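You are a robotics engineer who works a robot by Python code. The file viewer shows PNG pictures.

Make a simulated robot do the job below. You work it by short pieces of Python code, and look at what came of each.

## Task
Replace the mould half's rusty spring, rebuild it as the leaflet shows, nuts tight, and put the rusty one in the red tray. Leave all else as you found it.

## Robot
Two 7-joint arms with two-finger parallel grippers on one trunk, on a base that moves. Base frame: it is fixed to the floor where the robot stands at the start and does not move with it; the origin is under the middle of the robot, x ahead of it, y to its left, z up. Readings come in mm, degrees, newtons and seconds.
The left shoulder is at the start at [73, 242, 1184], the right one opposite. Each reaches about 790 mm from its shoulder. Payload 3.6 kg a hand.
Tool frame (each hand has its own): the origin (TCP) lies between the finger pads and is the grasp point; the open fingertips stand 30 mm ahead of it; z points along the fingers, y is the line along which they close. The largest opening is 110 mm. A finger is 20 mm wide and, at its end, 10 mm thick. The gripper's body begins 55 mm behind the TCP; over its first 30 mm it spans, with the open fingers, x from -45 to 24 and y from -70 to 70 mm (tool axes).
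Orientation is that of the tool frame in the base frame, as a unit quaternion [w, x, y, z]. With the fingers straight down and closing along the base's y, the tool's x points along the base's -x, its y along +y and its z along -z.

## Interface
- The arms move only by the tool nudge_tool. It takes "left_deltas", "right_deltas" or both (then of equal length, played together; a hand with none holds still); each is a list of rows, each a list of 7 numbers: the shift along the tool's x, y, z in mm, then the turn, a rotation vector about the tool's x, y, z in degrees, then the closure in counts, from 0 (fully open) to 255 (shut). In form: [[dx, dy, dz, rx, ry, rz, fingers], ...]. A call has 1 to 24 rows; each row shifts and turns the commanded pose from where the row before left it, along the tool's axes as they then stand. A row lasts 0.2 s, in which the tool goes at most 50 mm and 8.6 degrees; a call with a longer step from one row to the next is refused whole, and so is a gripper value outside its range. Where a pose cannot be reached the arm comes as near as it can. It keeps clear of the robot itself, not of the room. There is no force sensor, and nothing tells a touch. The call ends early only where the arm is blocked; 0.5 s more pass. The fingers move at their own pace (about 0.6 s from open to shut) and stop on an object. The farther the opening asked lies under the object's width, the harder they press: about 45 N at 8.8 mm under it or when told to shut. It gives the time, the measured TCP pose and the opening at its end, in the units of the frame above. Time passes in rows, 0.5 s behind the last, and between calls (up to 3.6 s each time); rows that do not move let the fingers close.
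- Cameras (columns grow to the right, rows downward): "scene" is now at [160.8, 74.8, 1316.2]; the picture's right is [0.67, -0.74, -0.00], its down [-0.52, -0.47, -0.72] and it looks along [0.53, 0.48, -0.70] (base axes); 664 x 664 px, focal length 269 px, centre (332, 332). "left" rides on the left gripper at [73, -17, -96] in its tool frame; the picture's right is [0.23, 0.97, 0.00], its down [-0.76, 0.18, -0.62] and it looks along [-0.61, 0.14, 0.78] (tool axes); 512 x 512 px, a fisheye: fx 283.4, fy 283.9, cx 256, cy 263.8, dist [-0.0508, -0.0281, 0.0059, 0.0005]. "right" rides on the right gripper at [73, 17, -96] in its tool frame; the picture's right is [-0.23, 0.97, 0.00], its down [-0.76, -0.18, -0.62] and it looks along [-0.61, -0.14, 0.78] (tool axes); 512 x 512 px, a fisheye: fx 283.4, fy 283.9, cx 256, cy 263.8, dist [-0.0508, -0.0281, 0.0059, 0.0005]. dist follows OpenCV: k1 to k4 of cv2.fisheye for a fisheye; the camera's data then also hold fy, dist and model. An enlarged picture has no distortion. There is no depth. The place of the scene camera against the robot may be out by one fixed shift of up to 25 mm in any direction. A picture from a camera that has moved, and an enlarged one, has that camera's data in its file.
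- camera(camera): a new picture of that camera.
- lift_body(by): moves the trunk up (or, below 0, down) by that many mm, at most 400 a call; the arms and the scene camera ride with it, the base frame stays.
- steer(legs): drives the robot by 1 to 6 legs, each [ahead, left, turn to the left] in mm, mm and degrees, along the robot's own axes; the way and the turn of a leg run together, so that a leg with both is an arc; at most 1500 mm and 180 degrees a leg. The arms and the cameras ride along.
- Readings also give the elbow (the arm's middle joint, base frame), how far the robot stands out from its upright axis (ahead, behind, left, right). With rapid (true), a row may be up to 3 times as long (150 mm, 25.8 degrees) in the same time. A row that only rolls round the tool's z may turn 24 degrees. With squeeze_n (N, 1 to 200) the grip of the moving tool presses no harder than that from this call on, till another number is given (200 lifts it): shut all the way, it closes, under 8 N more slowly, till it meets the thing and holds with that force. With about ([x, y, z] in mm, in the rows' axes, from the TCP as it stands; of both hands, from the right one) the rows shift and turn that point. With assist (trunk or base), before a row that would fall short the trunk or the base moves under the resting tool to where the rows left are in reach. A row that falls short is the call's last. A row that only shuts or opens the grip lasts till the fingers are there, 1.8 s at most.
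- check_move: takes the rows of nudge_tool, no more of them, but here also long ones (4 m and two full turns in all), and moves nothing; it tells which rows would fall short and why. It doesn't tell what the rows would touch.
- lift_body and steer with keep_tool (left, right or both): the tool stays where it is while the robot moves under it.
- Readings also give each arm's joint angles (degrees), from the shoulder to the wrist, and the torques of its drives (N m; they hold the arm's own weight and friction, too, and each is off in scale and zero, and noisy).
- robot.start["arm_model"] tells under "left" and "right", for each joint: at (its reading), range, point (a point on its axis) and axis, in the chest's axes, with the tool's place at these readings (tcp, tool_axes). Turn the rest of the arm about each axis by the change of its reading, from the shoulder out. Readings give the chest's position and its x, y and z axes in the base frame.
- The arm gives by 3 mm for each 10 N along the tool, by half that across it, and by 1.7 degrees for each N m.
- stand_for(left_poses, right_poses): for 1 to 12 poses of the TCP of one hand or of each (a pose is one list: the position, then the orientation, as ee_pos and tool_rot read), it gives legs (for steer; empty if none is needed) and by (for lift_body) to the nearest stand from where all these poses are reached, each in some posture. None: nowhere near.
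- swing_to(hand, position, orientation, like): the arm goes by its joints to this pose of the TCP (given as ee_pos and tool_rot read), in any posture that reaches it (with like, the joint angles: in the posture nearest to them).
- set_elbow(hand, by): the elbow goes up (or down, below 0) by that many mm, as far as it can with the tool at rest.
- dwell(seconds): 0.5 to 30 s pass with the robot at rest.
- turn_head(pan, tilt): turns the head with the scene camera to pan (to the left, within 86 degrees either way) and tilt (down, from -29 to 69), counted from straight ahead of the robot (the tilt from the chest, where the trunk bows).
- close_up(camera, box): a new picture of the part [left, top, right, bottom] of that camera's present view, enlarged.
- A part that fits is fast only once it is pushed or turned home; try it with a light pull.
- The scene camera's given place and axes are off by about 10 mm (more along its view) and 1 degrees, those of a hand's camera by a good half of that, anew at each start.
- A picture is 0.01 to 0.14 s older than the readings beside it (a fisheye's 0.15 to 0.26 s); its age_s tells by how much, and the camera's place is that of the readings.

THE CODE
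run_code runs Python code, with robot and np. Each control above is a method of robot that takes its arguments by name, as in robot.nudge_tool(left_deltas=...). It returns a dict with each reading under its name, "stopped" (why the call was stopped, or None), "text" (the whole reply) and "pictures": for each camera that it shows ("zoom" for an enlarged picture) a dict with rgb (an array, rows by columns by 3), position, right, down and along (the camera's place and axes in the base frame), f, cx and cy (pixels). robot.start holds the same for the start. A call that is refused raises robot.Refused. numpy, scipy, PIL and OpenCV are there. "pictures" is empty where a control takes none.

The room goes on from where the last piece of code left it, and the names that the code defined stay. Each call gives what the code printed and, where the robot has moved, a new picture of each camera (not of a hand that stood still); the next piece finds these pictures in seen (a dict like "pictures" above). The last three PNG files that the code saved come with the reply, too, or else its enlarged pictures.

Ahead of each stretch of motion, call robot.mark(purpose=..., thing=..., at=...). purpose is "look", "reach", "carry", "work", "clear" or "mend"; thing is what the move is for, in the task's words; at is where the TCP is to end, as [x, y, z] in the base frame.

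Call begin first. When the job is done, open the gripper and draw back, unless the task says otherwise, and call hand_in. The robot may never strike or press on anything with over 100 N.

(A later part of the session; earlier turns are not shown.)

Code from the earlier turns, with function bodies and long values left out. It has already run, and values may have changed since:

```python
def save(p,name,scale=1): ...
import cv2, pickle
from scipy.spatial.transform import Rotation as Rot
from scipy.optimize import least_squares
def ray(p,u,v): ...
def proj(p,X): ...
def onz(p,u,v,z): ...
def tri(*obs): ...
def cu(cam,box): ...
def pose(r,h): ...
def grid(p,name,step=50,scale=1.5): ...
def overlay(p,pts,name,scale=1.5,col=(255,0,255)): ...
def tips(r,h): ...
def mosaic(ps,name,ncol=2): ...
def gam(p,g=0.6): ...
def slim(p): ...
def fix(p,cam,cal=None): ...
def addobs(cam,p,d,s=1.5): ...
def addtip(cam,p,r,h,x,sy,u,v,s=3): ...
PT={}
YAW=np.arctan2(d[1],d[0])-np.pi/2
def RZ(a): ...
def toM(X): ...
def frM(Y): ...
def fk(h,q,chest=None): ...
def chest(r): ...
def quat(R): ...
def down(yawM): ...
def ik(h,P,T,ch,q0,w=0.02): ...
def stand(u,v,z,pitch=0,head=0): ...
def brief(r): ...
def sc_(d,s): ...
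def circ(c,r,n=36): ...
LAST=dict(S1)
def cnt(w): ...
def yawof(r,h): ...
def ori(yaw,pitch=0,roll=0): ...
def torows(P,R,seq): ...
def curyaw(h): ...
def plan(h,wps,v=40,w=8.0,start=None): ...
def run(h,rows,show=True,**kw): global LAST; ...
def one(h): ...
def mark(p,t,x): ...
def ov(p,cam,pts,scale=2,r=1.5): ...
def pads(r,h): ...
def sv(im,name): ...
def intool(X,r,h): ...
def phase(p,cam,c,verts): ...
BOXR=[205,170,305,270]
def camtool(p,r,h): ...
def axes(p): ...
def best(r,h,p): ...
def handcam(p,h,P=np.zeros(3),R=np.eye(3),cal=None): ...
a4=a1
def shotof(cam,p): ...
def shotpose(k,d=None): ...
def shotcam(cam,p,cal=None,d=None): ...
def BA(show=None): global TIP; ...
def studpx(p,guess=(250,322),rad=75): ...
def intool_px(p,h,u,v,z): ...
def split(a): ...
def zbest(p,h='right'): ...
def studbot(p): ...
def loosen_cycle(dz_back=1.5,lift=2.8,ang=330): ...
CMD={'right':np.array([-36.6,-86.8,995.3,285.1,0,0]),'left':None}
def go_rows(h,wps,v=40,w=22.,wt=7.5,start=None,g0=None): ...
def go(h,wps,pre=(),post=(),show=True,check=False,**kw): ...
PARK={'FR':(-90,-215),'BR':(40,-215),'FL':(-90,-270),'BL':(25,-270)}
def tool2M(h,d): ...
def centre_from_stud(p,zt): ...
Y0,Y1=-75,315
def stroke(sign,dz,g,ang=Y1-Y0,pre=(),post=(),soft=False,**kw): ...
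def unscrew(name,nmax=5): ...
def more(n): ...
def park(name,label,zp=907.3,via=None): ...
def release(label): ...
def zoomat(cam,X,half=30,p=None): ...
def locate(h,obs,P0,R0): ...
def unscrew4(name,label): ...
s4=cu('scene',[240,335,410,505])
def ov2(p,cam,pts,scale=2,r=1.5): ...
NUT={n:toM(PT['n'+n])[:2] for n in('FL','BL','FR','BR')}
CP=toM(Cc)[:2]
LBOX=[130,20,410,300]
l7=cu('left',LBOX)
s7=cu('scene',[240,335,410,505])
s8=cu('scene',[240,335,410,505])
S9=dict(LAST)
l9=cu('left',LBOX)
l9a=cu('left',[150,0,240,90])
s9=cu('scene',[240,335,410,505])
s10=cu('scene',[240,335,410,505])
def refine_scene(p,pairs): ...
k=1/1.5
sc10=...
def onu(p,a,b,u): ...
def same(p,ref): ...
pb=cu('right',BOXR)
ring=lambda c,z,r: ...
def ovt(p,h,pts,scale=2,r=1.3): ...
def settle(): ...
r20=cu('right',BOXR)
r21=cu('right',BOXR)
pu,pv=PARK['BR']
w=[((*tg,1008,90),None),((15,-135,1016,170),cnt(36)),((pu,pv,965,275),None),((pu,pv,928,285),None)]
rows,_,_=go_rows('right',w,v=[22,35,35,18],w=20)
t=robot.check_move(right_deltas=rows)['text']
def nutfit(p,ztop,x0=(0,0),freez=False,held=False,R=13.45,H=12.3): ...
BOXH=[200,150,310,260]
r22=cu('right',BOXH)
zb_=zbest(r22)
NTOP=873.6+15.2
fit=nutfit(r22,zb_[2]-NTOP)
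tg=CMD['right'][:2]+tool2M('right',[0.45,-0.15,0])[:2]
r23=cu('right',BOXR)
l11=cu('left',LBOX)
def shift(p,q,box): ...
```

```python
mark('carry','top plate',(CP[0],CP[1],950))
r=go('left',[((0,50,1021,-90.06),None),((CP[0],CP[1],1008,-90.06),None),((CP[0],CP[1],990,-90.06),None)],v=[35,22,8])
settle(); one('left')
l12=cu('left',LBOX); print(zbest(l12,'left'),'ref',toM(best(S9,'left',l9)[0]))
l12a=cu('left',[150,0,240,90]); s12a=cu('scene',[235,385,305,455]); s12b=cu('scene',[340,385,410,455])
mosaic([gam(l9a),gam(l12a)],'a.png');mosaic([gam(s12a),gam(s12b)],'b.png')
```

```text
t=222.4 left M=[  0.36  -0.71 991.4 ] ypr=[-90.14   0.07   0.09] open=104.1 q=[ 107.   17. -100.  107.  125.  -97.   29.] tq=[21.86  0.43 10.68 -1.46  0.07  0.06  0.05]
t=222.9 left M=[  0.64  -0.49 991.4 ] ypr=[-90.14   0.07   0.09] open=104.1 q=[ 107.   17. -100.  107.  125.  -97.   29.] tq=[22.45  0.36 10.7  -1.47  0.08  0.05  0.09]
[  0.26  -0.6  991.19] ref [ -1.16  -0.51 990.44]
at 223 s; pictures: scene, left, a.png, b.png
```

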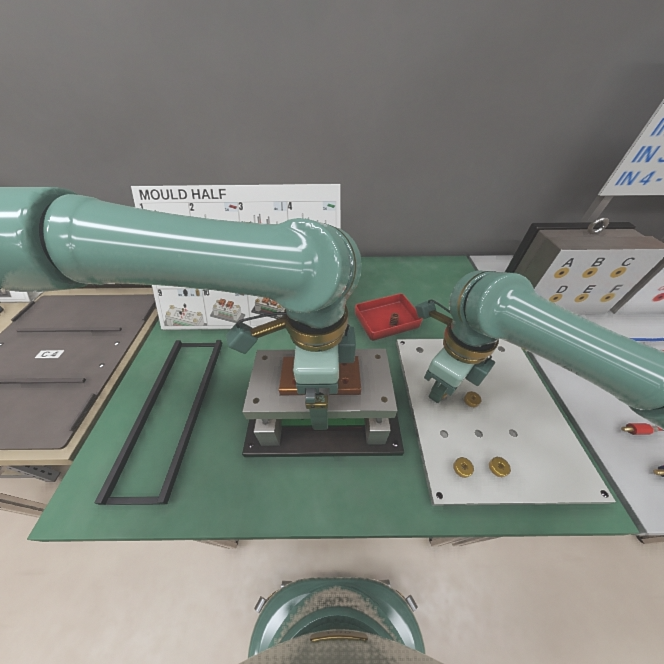

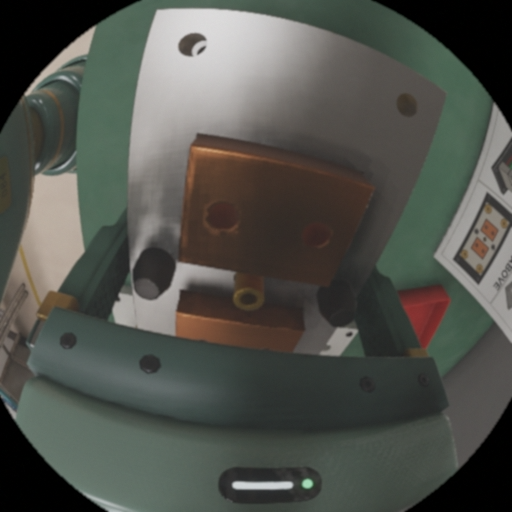

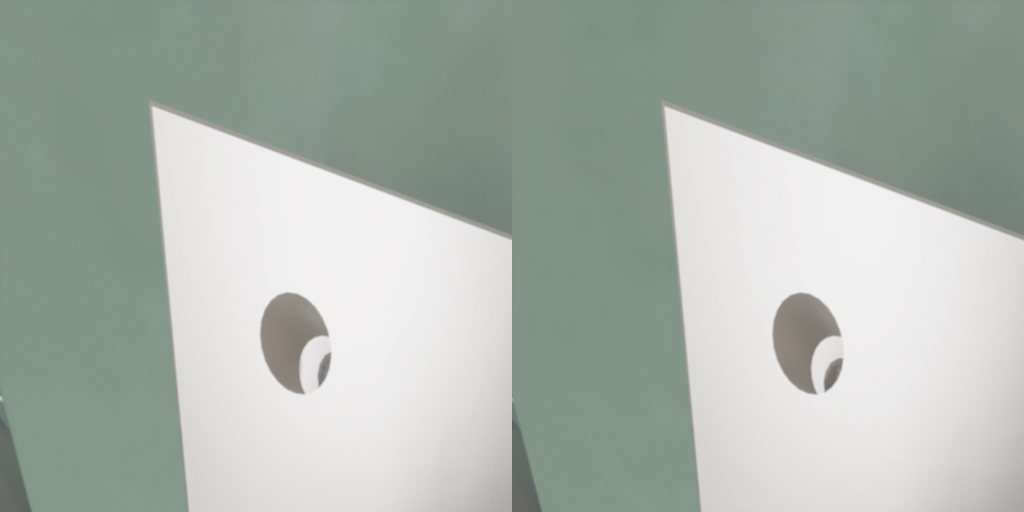

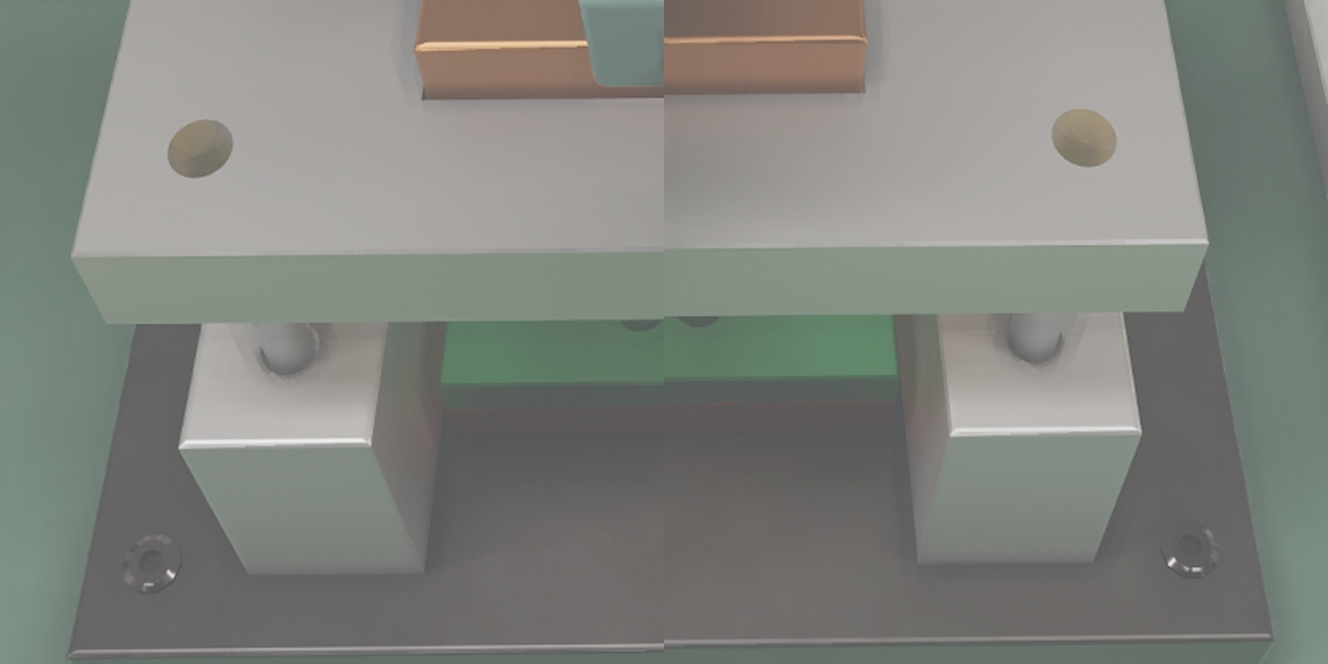

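```python
s12=cu('scene',[240,335,410,505])
def holepx(p,g,rad=22):
    im=cv2.GaussianBlur(p['rgb'],(0,0),0.8).astype(float); x0,y0=int(g[0])-rad,int(g[1])-rad
    sub=im[y0:y0+2*rad+1,x0:x0+2*rad+1]; yy,xx=np.mgrid[-rad:rad+1,-rad:rad+1]; rr=np.hypot(xx,yy)
    bg=np.median(sub[(rr>16)&(rr<20)],0); dd=np.linalg.norm(sub-bg,axis=2); th=0.5*np.median(dd[rr<6])
    m=((dd>th)&(rr<19)).astype(np.uint8); n,lab,st,ce=cv2.connectedComponentsWithStats(m); i=1+np.argmax(st[1:,4])
    from scipy.ndimage import binary_fill_holes
    mm=binary_fill_holes(lab==i); return np.array([xx[mm].mean()+x0+rad+0.5,yy[mm].mean()+y0+rad+0.5]),mm.sum()
STAT={'sFL':(45,426),'sFR':(609,422),'wBL':(636,31),'c1':(14,464),'c2':(641,457),'b1':(85,429),'b2':(570,425)}
STATX={}
for n,(a,b) in STAT.items(): STATX[n]=onz(sc10,a,b,874.8)
def scene_now(p):
    pairs=[]
    for n,(a,b) in STAT.items():
        s_,c=shift(s10,p,(max(a-13,0),b-13,a+13,b+13))
        if c>0.8: pairs.append((STATX[n],(a+s_[0],b+s_[1])))
    q0=dict(sc10)
    def mk(x):
        q=dict(q0);q['position']=q0['position']+x[:3];R=Rot.from_rotvec(x[3:],degrees=True).as_matrix()
        for k in('right','down','along'): q[k]=R@q0[k]
        return q
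    f=lambda x:np.concatenate([((proj(mk(x),np.array([X for X,_ in pairs]))-np.array([uv for _,uv in pairs]))/0.2).ravel(),x/([1.5]*3+[.1]*3)])
    s=least_squares(f,np.zeros(6)); print(len(pairs),'cam',s.x,'res',np.abs(s.fun[:-6]).max()*0.2); return mk(s.x)
ST=np.array([toM(PT['n'+n]) for n in('FL','BL','FR','BR')])
# stud tops as this camera sees them, so that its own errors cancel
STs=np.array([toM(onz(sc10,a*k,b*k,967.78)) for a,b in((127,443),(171,196),(834,436),(799,191))]); print(STs-ST)
def platefit(p,z0):
    q=scene_now(p); H=[]
    for X in ST:
        g=proj(q,frM([X[0],X[1],z0]))[0]; h,a=holepx(p,g); h,a=holepx(p,h); H.append(h)
    H=np.array(H)
    def pts(x):
        Y=(STs-STs.mean(0))@RZ(x[3]).T+STs.mean(0); Y[:,2]=x[2]; Y[:,:2]+=x[:2]; return np.array([frM(y) for y in Y])
    s=least_squares(lambda x:(proj(q,pts(x))-H).ravel(),[0,0,z0,0]); print('du,dv,ztop,yaw',s.x,'res',s.fun); return s.x
k=1/1.5
x9=platefit(s9,993.5); x12=platefit(s12,994.5); x8=platefit(s8,967)
```

```text
[[-0.21 -0.22 -0.01]
 [ 0.01 -0.04  0.03]
 [-0.07  0.09 -0.  ]
 [-0.53  0.2   0.  ]]
7 cam [ 0.26 -0.64  0.16  0.03  0.02 -0.03] res 0.5518768754671441
du,dv,ztop,yaw [ -0.96  -0.37 996.19  -0.03] res [ 0.31  0.59 -0.02 -0.7  -0.28  0.26 -0.01 -0.27]
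7 cam [ 0.78 -0.83  0.01  0.02  0.05  0.01] res 0.7968558270629842
du,dv,ztop,yaw [ -0.08   0.65 996.93  -0.03] res [ 0.36  0.63 -0.04 -0.77 -0.28  0.33 -0.05 -0.32]
7 cam [ 0.61 -0.96  0.24  0.03  0.04  0.01] res 0.6686132544429029
du,dv,ztop,yaw [ -0.63  -0.19 969.11  -0.01] res [ 0.37  0.46 -0.19 -0.58 -0.27  0.17  0.07 -0.12]
at 223 s; pictures: 282_zoom.png
```

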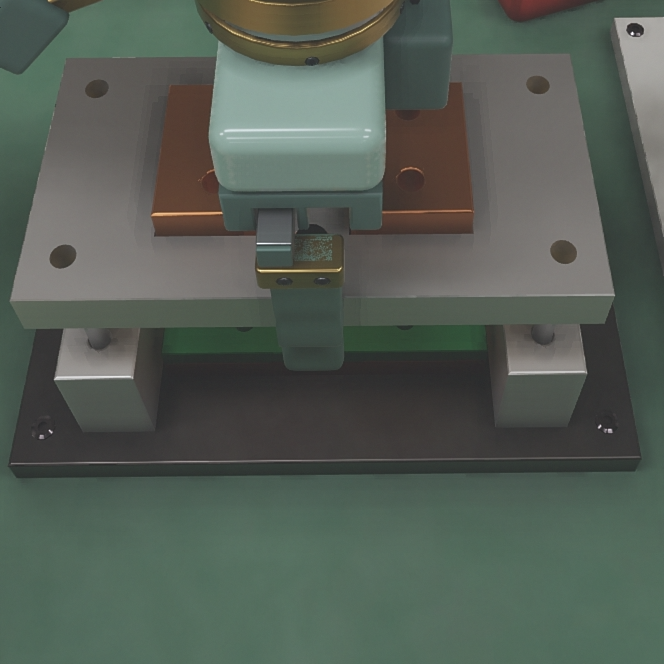

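```python
tl=CP+[-0.4,-0.8]
mark('work','top plate',(*tl,950))
r=go('left',[((*tl,987,-90.06),None),((*tl,977,-90.06),None)],v=[3,2.5],post=[255])
s13=cu('scene',[240,335,410,505]); l13=cu('left',LBOX); print(zbest(l13,'left')); x13=platefit(s13,984)
for b in((20,80,70,130),(295,185,345,235),(85,275,135,325),(115,375,160,410)): print(shift(l12,l13,b))
```

```text
t=224.5 left M=[  0.26  -1.31 979.3 ] ypr=[-90.14   0.07   0.09] open=104.1 q=[ 105.   17. -100.  107.  123.  -96.   29.] tq=[22.47  0.2  10.58 -1.39  0.15  0.02  0.07]
[  0.01  -1.7  979.64]
7 cam [ 0.85 -0.68  0.18  0.01  0.07  0.  ] res 0.6221853514780946
du,dv,ztop,yaw [ -1.19  -0.4  984.17  -0.02] res [ 0.37  0.71  0.01 -0.87 -0.27  0.37 -0.13 -0.36]
(array([0.02, 0.04], dtype=float32), 1.0)
(array([0.01, 0.12], dtype=float32), 0.89)
(array([-0.15,  0.02], dtype=float32), 0.98)
(array([-0.03, -0.06], dtype=float32), 0.98)
at 225 s; pictures: scene, left, 284_zoom.png, 285_zoom.png
```

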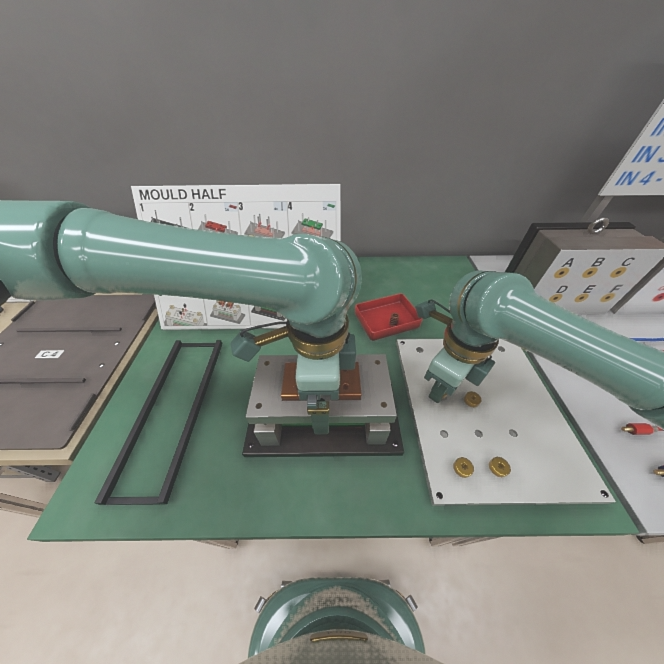

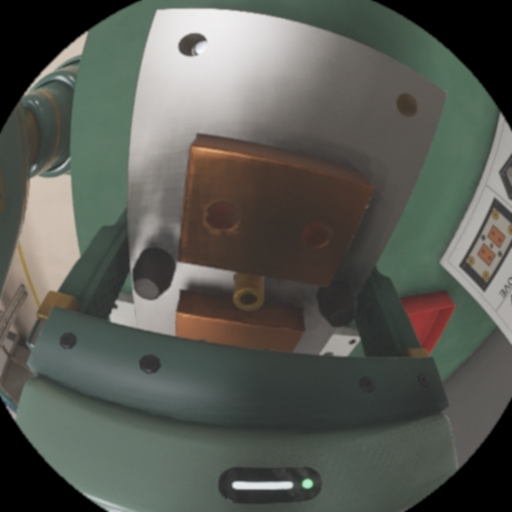

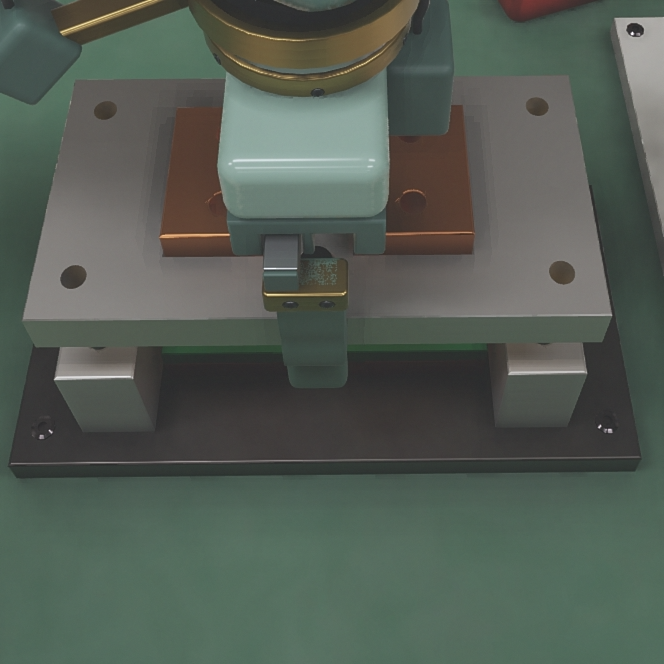

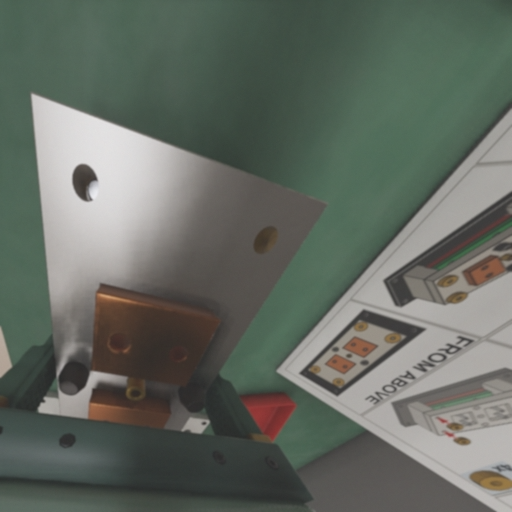

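```python
tl=CP+[-0.1,-0.7]
r=go('left',[((*tl,960,-90.06),None)],v=3.5)
s14=cu('scene',[240,335,410,505]); l14=cu('left',LBOX); print(zbest(l14,'left'))
for b in((20,80,70,130),(295,185,345,235),(85,275,135,325),(115,375,160,410)): print(shift(l12,l14,b))
```

```text
t=225.9 left M=[ -0.5   -0.74 971.5 ] ypr=[-89.98  -0.03   0.16] open=104.2 q=[ 104.   17. -100.  107.  122.  -96.   28.] tq=[13.29 -1.33  4.78 -1.23  0.1   0.46  0.03]
[ -0.44  -1.19 971.99]
(array([-0.08,  0.02], dtype=float32), 1.0)
(array([0.47, 0.01], dtype=float32), 0.88)
(array([-0.24,  0.02], dtype=float32), 0.98)
(array([-0.09, -0.03], dtype=float32), 0.97)
at 226 s; pictures: scene, left, 288_zoom.png, 289_zoom.png
```

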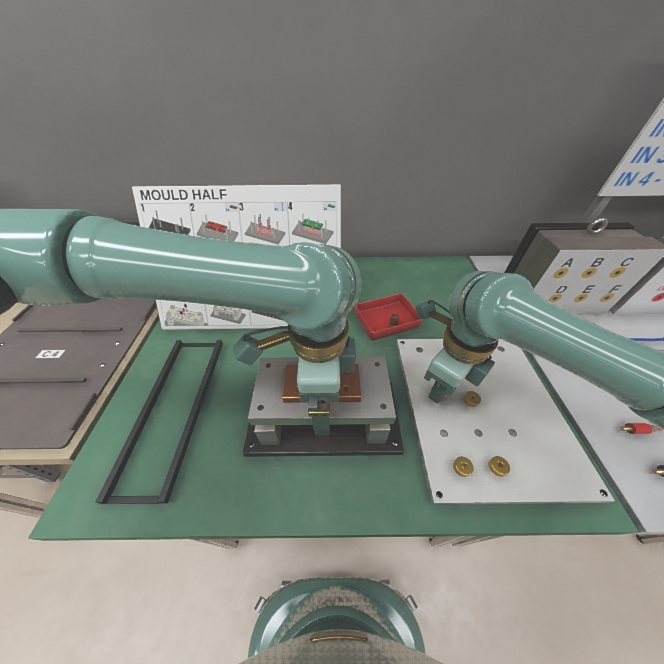

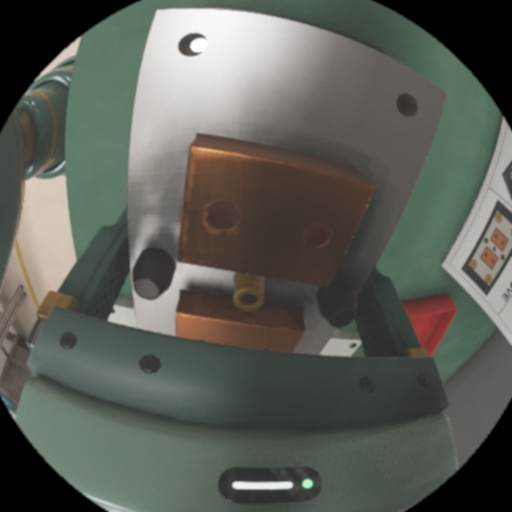

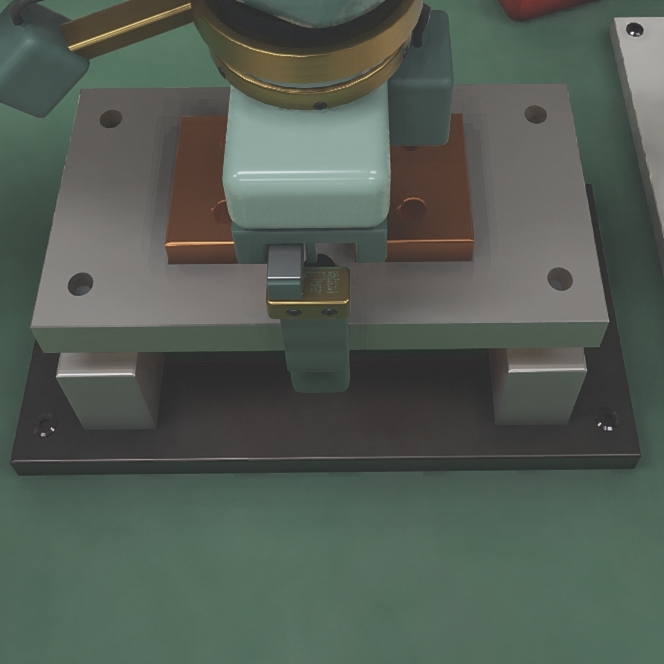

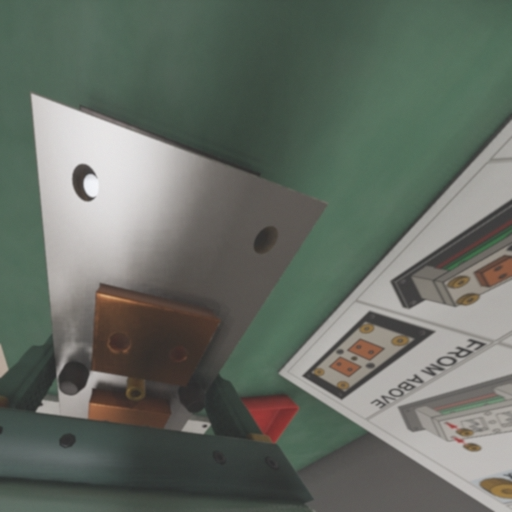

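```python
i1=cu('scene',[270,355,375,420]); i2=cu('left',[165,120,385,340]); 
save(i1,'a.png',1.5); sv(cv2.resize(gam(i2,0.55),None,fx=2,fy=2,interpolation=cv2.INTER_CUBIC),'b.png')
x14=platefit(s14,975)
for n,b in (('insL corner',(85,275,135,325)),('insL far',(180,300,230,345)),('insL near',(85,355,125,395)),('insR',(80,385,120,425)),('insR2',(150,385,190,428)),('dowel',(55,358,92,400)),('bush',(120,375,150,405))): print(n,shift(l12,l14,b))
def jac(h):
    q=np.array(LAST[h+'_joint angles']); ch=chest(LAST); P,T,_=fk(h,q,ch); J=[]
    for i in range(7):
        d=np.zeros(7);d[i]=0.1; p,t,_=fk(h,q+d,ch)
        J.append(np.concatenate([(p-P)/1000,Rot.from_matrix(t@T.T).as_rotvec()])/np.radians(0.1))
    return np.array(J)
def wrench(h,dt):
    J=jac(h); sg=np.array([.4,.3,.2,.25,.08,.08,.04]); w=np.linalg.lstsq(J/sg[:,None],-np.array(dt)/sg,rcond=None)[0]
    Rm=RZ(-np.degrees(YAW)); return Rm@w[:3],Rm@w[3:]
print('outer force, moment at TCP',wrench('left',np.array(LAST['left_joint torques'])-[22.45,0.25,10.6,-1.35,0.1,0.04,0.08]))
print('weight check',wrench('left',np.array([22.45,0.25,10.6,-1.35,0.1,0.04,0.08])-[15.7,-0.4,5.85,-0.85,0.08,0.05,0.08]))
```

```text
7 cam [-0.92 -0.93  0.63  0.01 -0.01  0.  ] res 0.45085435264422813
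du,dv,ztop,yaw [ -1.08  -0.78 977.07   0.06] res [ 0.31  0.28 -0.21 -0.48 -0.04  0.09 -0.09  0.06]
insL corner (array([-0.24,  0.02], dtype=float32), 0.98)
insL far (array([ 0.2 , -0.41], dtype=float32), 0.84)
insL near (array([-0.04,  0.01], dtype=float32), 1.0)
insR (array([-0.05, -0.01], dtype=float32), 1.0)
insR2 (array([-0.39, -0.32], dtype=float32), 0.86)
dowel (array([-0.01, -0.02], dtype=float32), 0.97)
bush (array([-0.08, -0.06], dtype=float32), 0.96)
outer force, moment at TCP (array([-1.72,  4.74, 22.98]), array([-0.21, -0.32,  0.06]))
weight check (array([ -0.52,  -0.78, -16.82]), array([ 0.04, -0.12, -0.01]))
at 226 s; pictures: a.png, b.png
```

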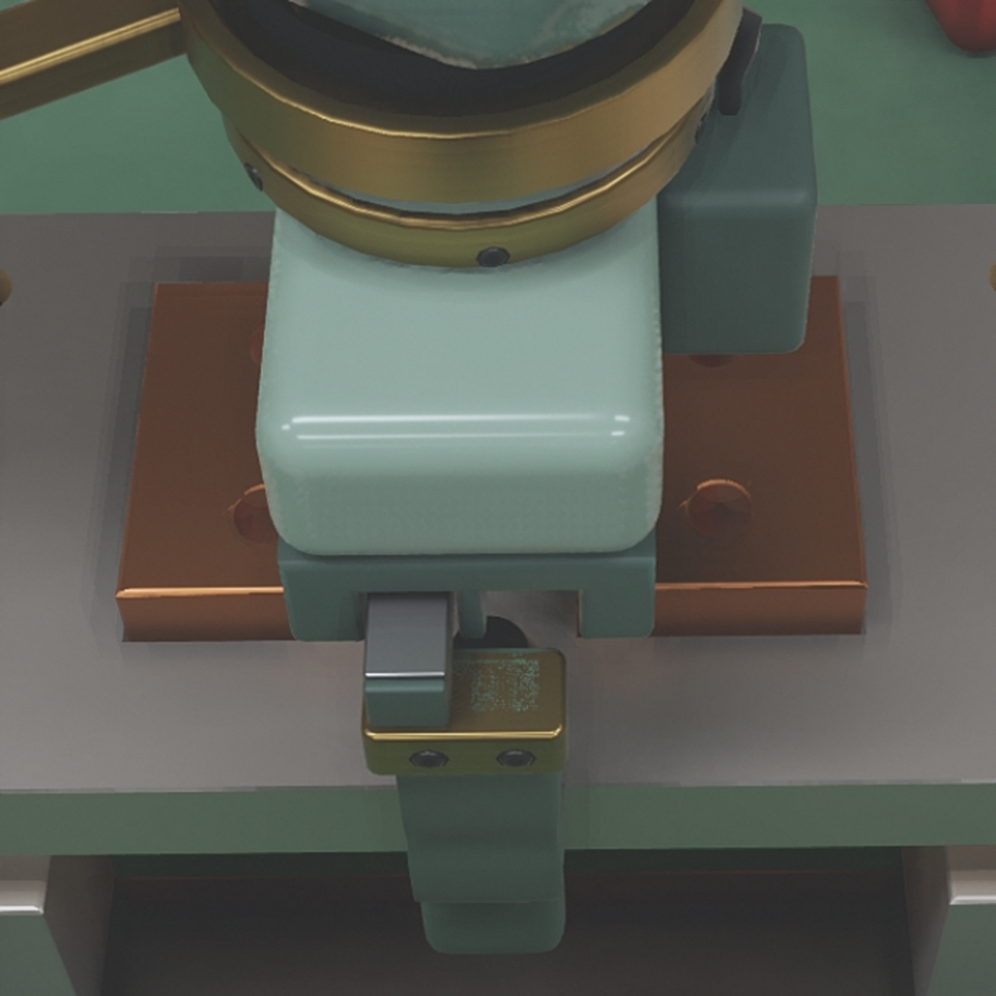

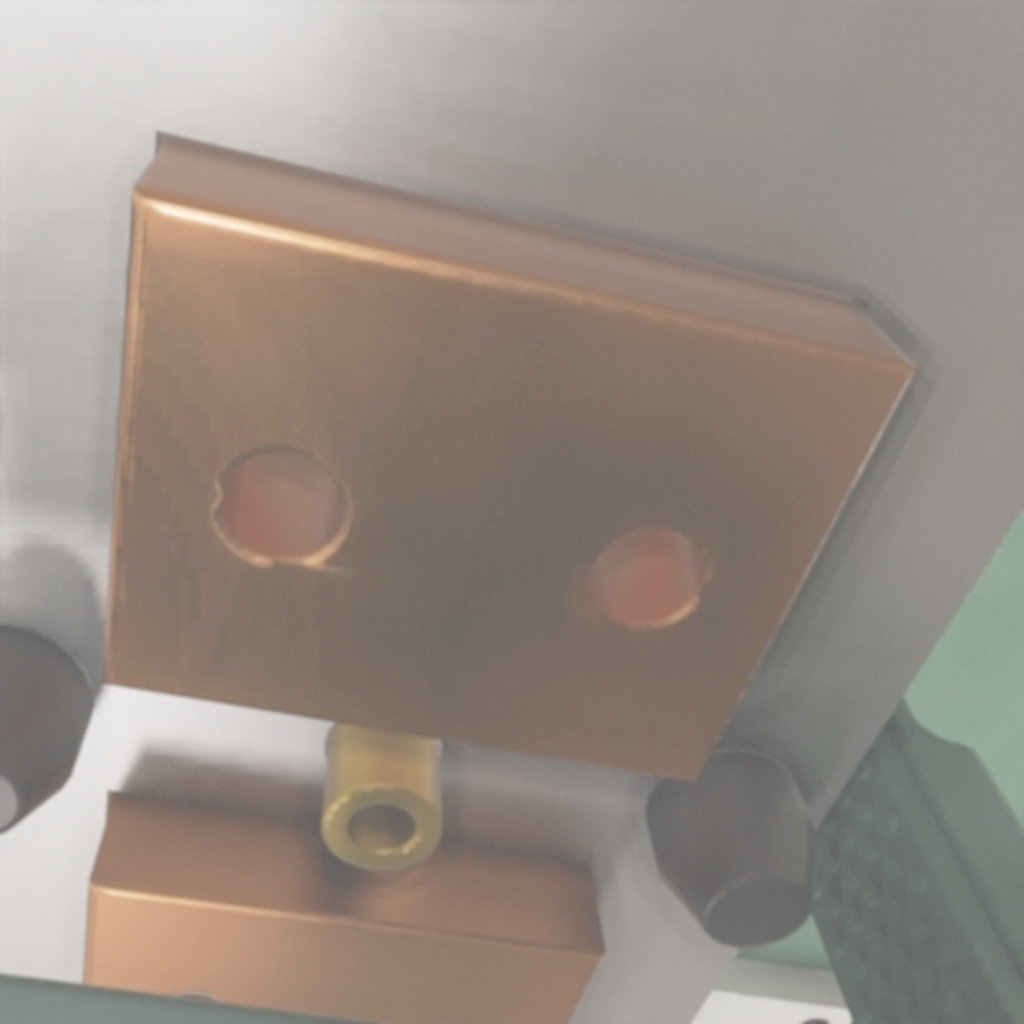

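```python
T0=np.array([22.45,0.25,10.6,-1.35,0.1,0.04,0.08])
def lstate(z0):
    s=cu('scene',[240,335,410,505]); l=cu('left',LBOX); print('hand',zbest(l,'left'),'wrench',wrench('left',np.array(LAST['left_joint torques'])-T0))
    try: platefit(s,z0)
    except Exception as e: print('fit failed',e)
    print([shift(l12,l,b)[0] for b in((20,80,70,130),(85,275,135,325),(180,300,230,345),(80,385,120,425),(150,385,190,428))])
    return s,l
mark('mend','top plate',(*tl,950))
t2=tl+[0.6,1.1]
r=go('left',[((*tl,971,-90.06),None),((*t2,972.5,-90.06),None),((*t2,965,-90.06),None)],v=[5,1.5,2],post=[255]); tl=t2
s15,l15=lstate(973)
```

```text
t=228.0 left M=[  0.3    0.05 967.5 ] ypr=[-90.05   0.09  -0.07] open=104.1 q=[ 104.   17. -101.  107.  121.  -96.   28.] tq=[22.67 -0.21 10.51 -1.25  0.07  0.03  0.13]
hand [  0.35  -0.04 967.35] wrench (array([0.41, 1.15, 0.18]), array([-0.26,  0.12, -0.05]))
7 cam [ 0.75 -0.84  0.    0.02  0.05  0.01] res 0.7696096288686931
du,dv,ztop,yaw [  0.11   0.26 972.88   0.01] res [ 0.37  0.55 -0.1  -0.69 -0.25  0.28 -0.04 -0.24]
[array([-0.04, -0.  ], dtype=float32), array([-0.28,  0.02], dtype=float32), array([ 0.3 , -0.38], dtype=float32), array([-0.07, -0.02], dtype=float32), array([-0.21, -0.2 ], dtype=float32)]
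at 228 s; pictures: scene, left, 294_zoom.png, 295_zoom.png
```

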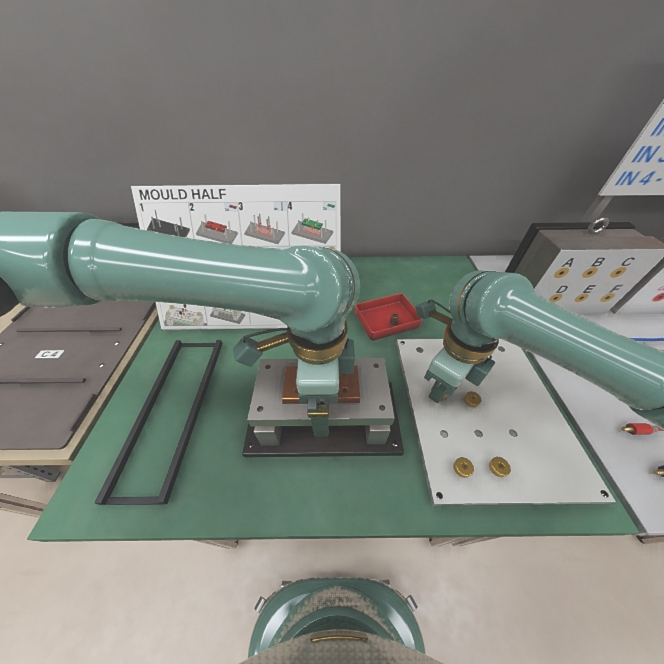

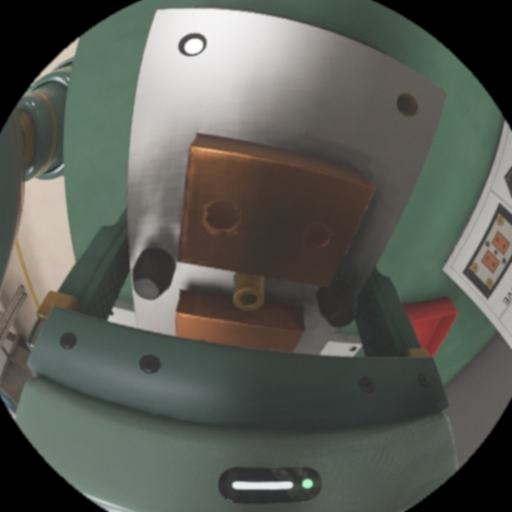

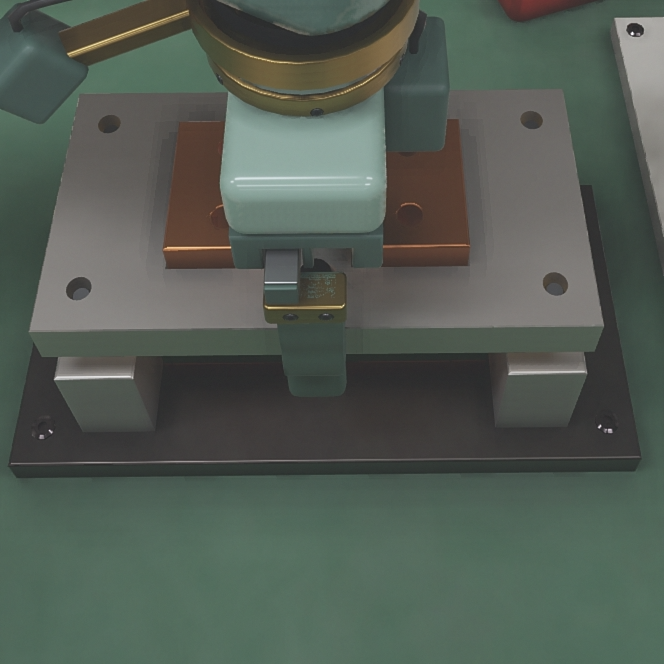

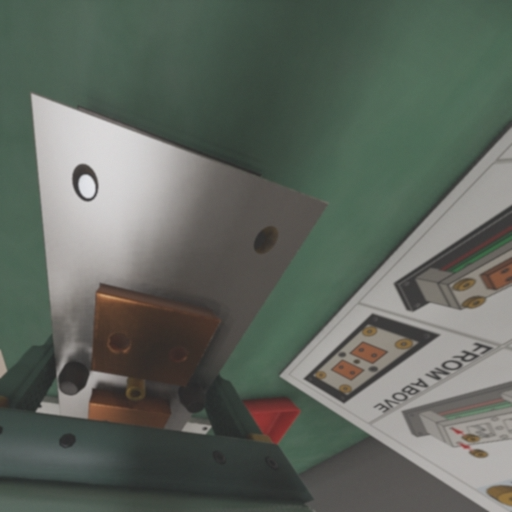

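```python
mark('work','top plate',(*tl,950))
tl=tl+[-0.3,-0.2]
r=go('left',[((*tl,952,-90.06),None),((*tl,943.5,-90.06),None)],v=[3.5,3],post=[255])
s16=cu('scene',[240,335,410,505]); l16=cu('left',LBOX); print('hand',zbest(l16,'left'),'wrench',wrench('left',np.array(LAST['left_joint torques'])-T0))
mosaic([s7,s16],'a.png'); mosaic([l7,l16],'b.png')
```

```text
t=229.9 left M=[ -0.75  -0.23 949.  ] ypr=[-90.05  -0.03   0.16] open=104.1 q=[ 102.   17. -102.  106.  118.  -94.   28.] tq=[19.12  0.35  8.47 -0.39 -0.16  0.41  0.17]
hand [ -0.32  -0.54 948.78] wrench (array([ 3.94, -2.72,  8.89]), array([ 1.13,  1.03, -0.08]))
at 230 s; pictures: scene, left, a.png, b.png
```

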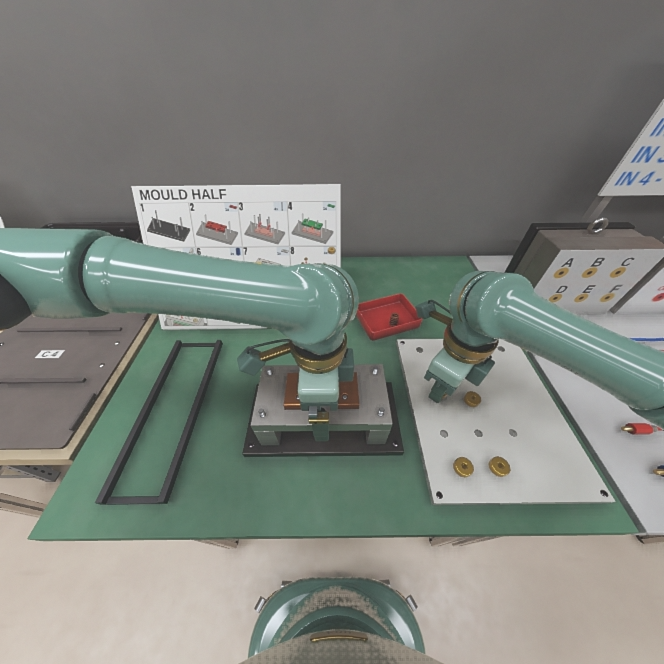

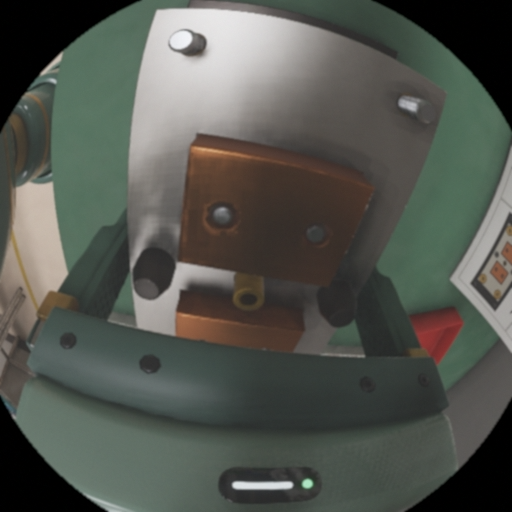

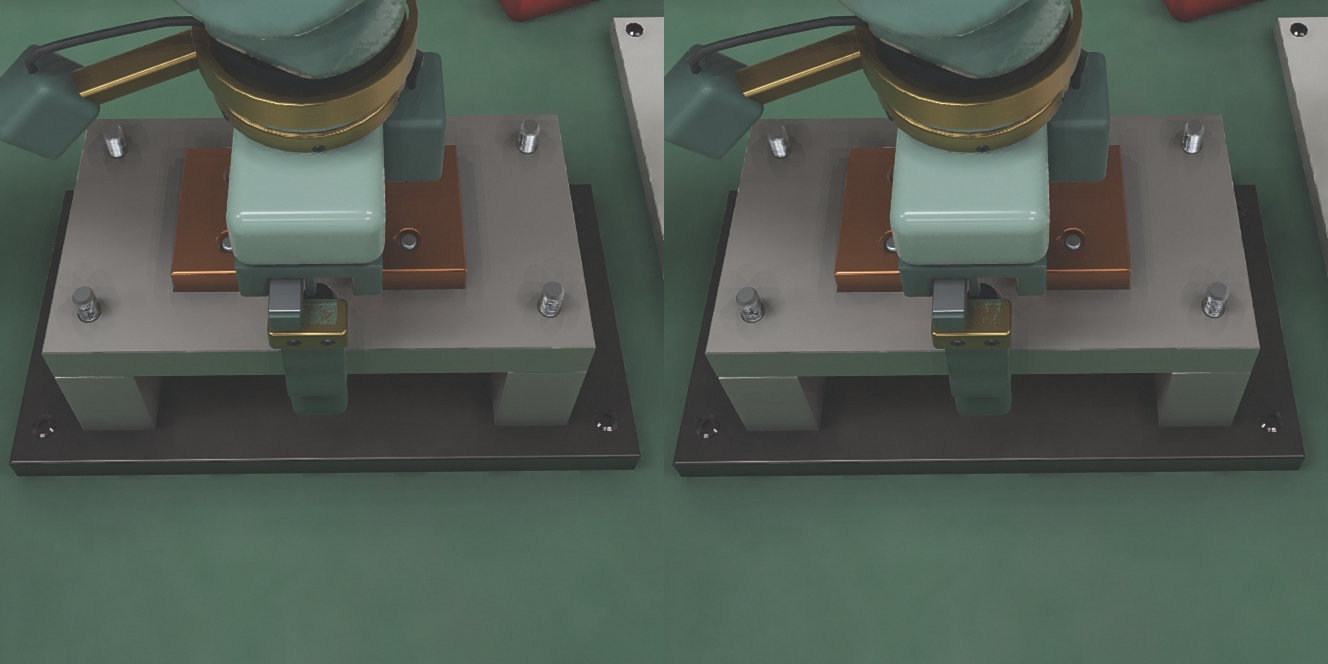

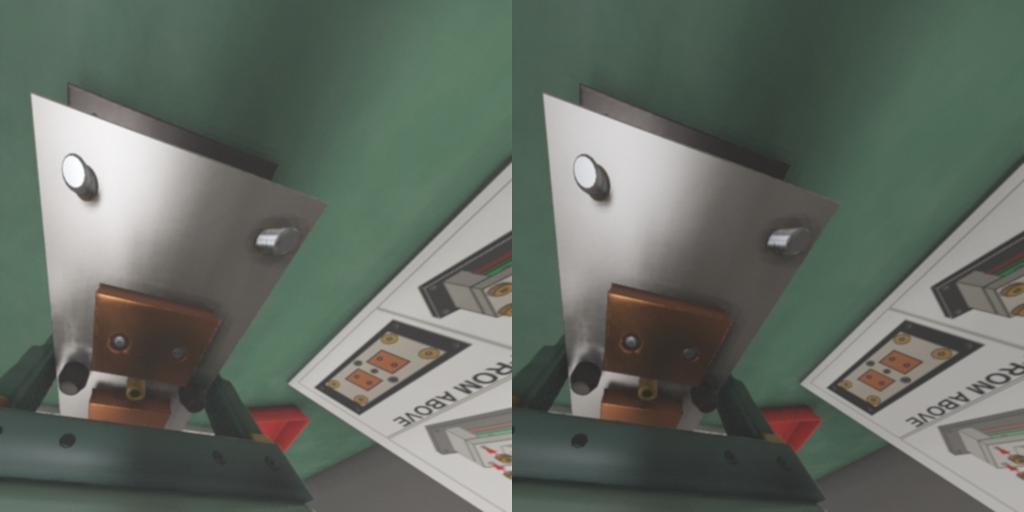

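```python
mark('clear','top plate',(-50,330,1080))
r=run('left',[[0,0,-2,0,0,0,0]]); CMD['left'][2]+=2
w=[((*tl,1005,-90.06),None),((-15,100,1055,-85),None),((-50,330,1080,-70),None)]
go('left',w,v=[20,40,42],w=6,check=True)
r=go('left',w,v=[20,40,42],w=6)
s17=cu('scene',[240,335,410,505]); mosaic([s4,s17],'a.png')
```

```text
t=230.6 left M=[ -0.44  -1.5  949.7 ] ypr=[-90.05  -0.03   0.16] open=110.0 q=[ 102.   16. -102.  107.  118.  -94.   28.] tq=[14.9   0.04  5.73 -0.33  0.02  0.11  0.1 ]
13 every row is in reach
t=234.4 left M=[ -50.81  331.4  1080.  ] ypr=[-69.98  -0.1   -0.21] open=110.0 q=[ 126.   80. -102.  127.  146. -123.   21.] tq=[ 8.11 -4.65  4.98 -1.56  0.04  0.12  0.11]
at 234 s; pictures: scene, left, a.png
```

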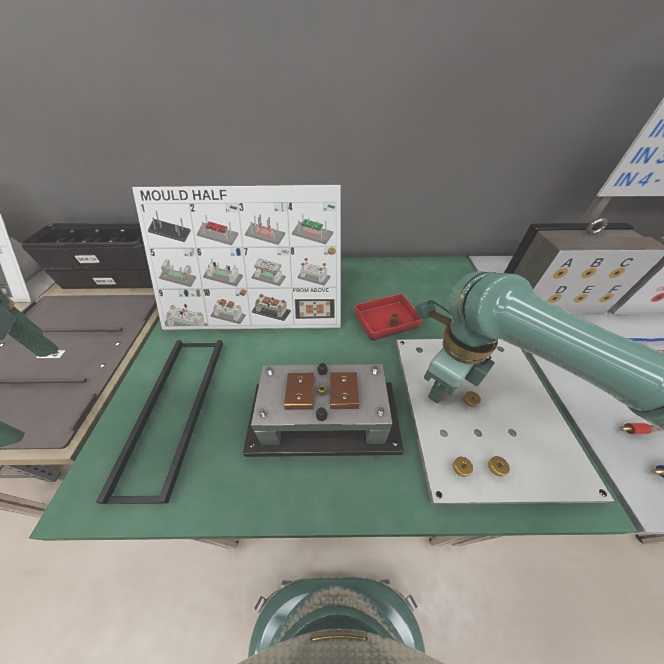

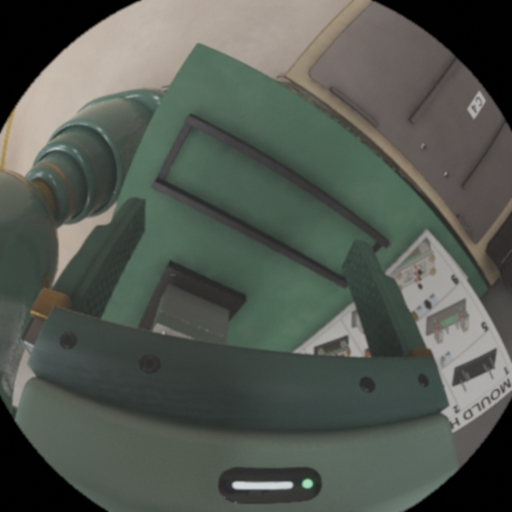

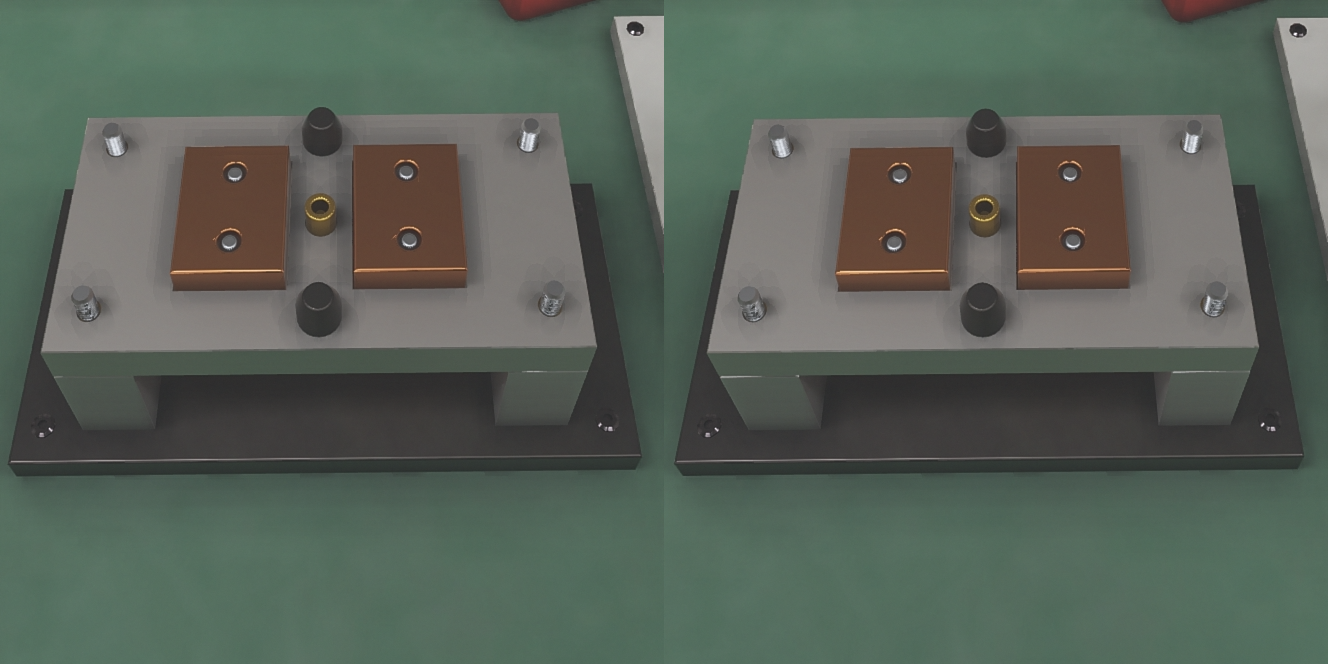

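```python
def inhand(p,near,far,zt):
    m=(intool_px(p,'right',*near,zt)+intool_px(p,'right',*far,zt))/2
    ref=(intool_px(a4,'right',255,207.5,19)+intool_px(a4,'right',248.5,444.5,19))/2
    return (m-ref)[:2]+[-1.13,-0.12]
NO=inhand(r23,(253,198),(243,433),907.1-NTOP); NB=907.1-873.6; print(NO)
def aim(name,yaw=Y1):
    return NUT[name]-(RZ(-np.degrees(YAW))@ori(yaw)@np.array([NO[0],NO[1],0]))[:2]
def pinpx(p,g):
    s=studpx(p,tuple(g),50); return None if s is None else s[0]
def hoverfix(names,extra=()):
    full=robot.camera(camera='right')['pictures']['right']; P0,R0=best(LAST,'right',full); obs=[]; ims=[]
    for n in names:
        uv=proj(handcam(full,'right',P0,R0),PT[n])[0]
        z=cu('right',[uv[0]-42,uv[1]-42,uv[0]+42,uv[1]+42]) if 42<uv.min() and uv.max()<470 else None
        if z is None: print('out of view',n); continue
        g=proj(handcam(z,'right',P0,R0),PT[n])[0]; s=pinpx(z,g)
        im=gam(z,0.7).copy(); cv2.drawMarker(im,(int(g[0]),int(g[1])),(255,0,255),cv2.MARKER_CROSS,8)
        if s is not None:
            cv2.drawMarker(im,(int(s[0]),int(s[1])),(0,160,0),cv2.MARKER_TILTED_CROSS,8); obs.append((z,*s,PT[n]))
        ims.append(im); print(n,g,s)
    return P0,R0,obs,ims
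c=CMD['right']; tg=aim('BR')
mark('carry','back right nut',(*tg,991))
w=[((c[0],c[1],930,225),None),((38,-150,1008,280),None),((*tg,1016,310),None),((*tg,1006,Y1),None)]
go('right',w,v=[18,35,30,8],w=15,check=True)
r=go('right',w,v=[18,35,30,8],w=15,rapid=True,post=[255])
P0,R0,obs,ims=hoverfix(['pRf','pRb','nFR']); print(toM(P0)); mosaic(ims,'a.png',3)
sv(cv2.resize(cu('scene',[345,335,405,395])['rgb'],None,fx=1.2,fy=1.2),'b.png')
```

```text
[ 0.55 -0.08]
10 every row is in reach
t=237.6 right M=[  35.54  -88.94 1006.3 ] ypr=[315.07   0.11  -0.03] open=25.1 q=[  76.   18.  -60.  104.  139. -155. -172.] tq=[15.37 -1.94  5.26  1.25 -0.11  0.05  0.01]
pRf [287.96 321.68] [289.   321.81]
pRb [245.   303.64] [253.39 307.1 ]
nFR [310.91 310.36] [311.37 310.89]
[  35.71  -88.56 1006.03]
at 238 s; pictures: scene, right, a.png, b.png
```

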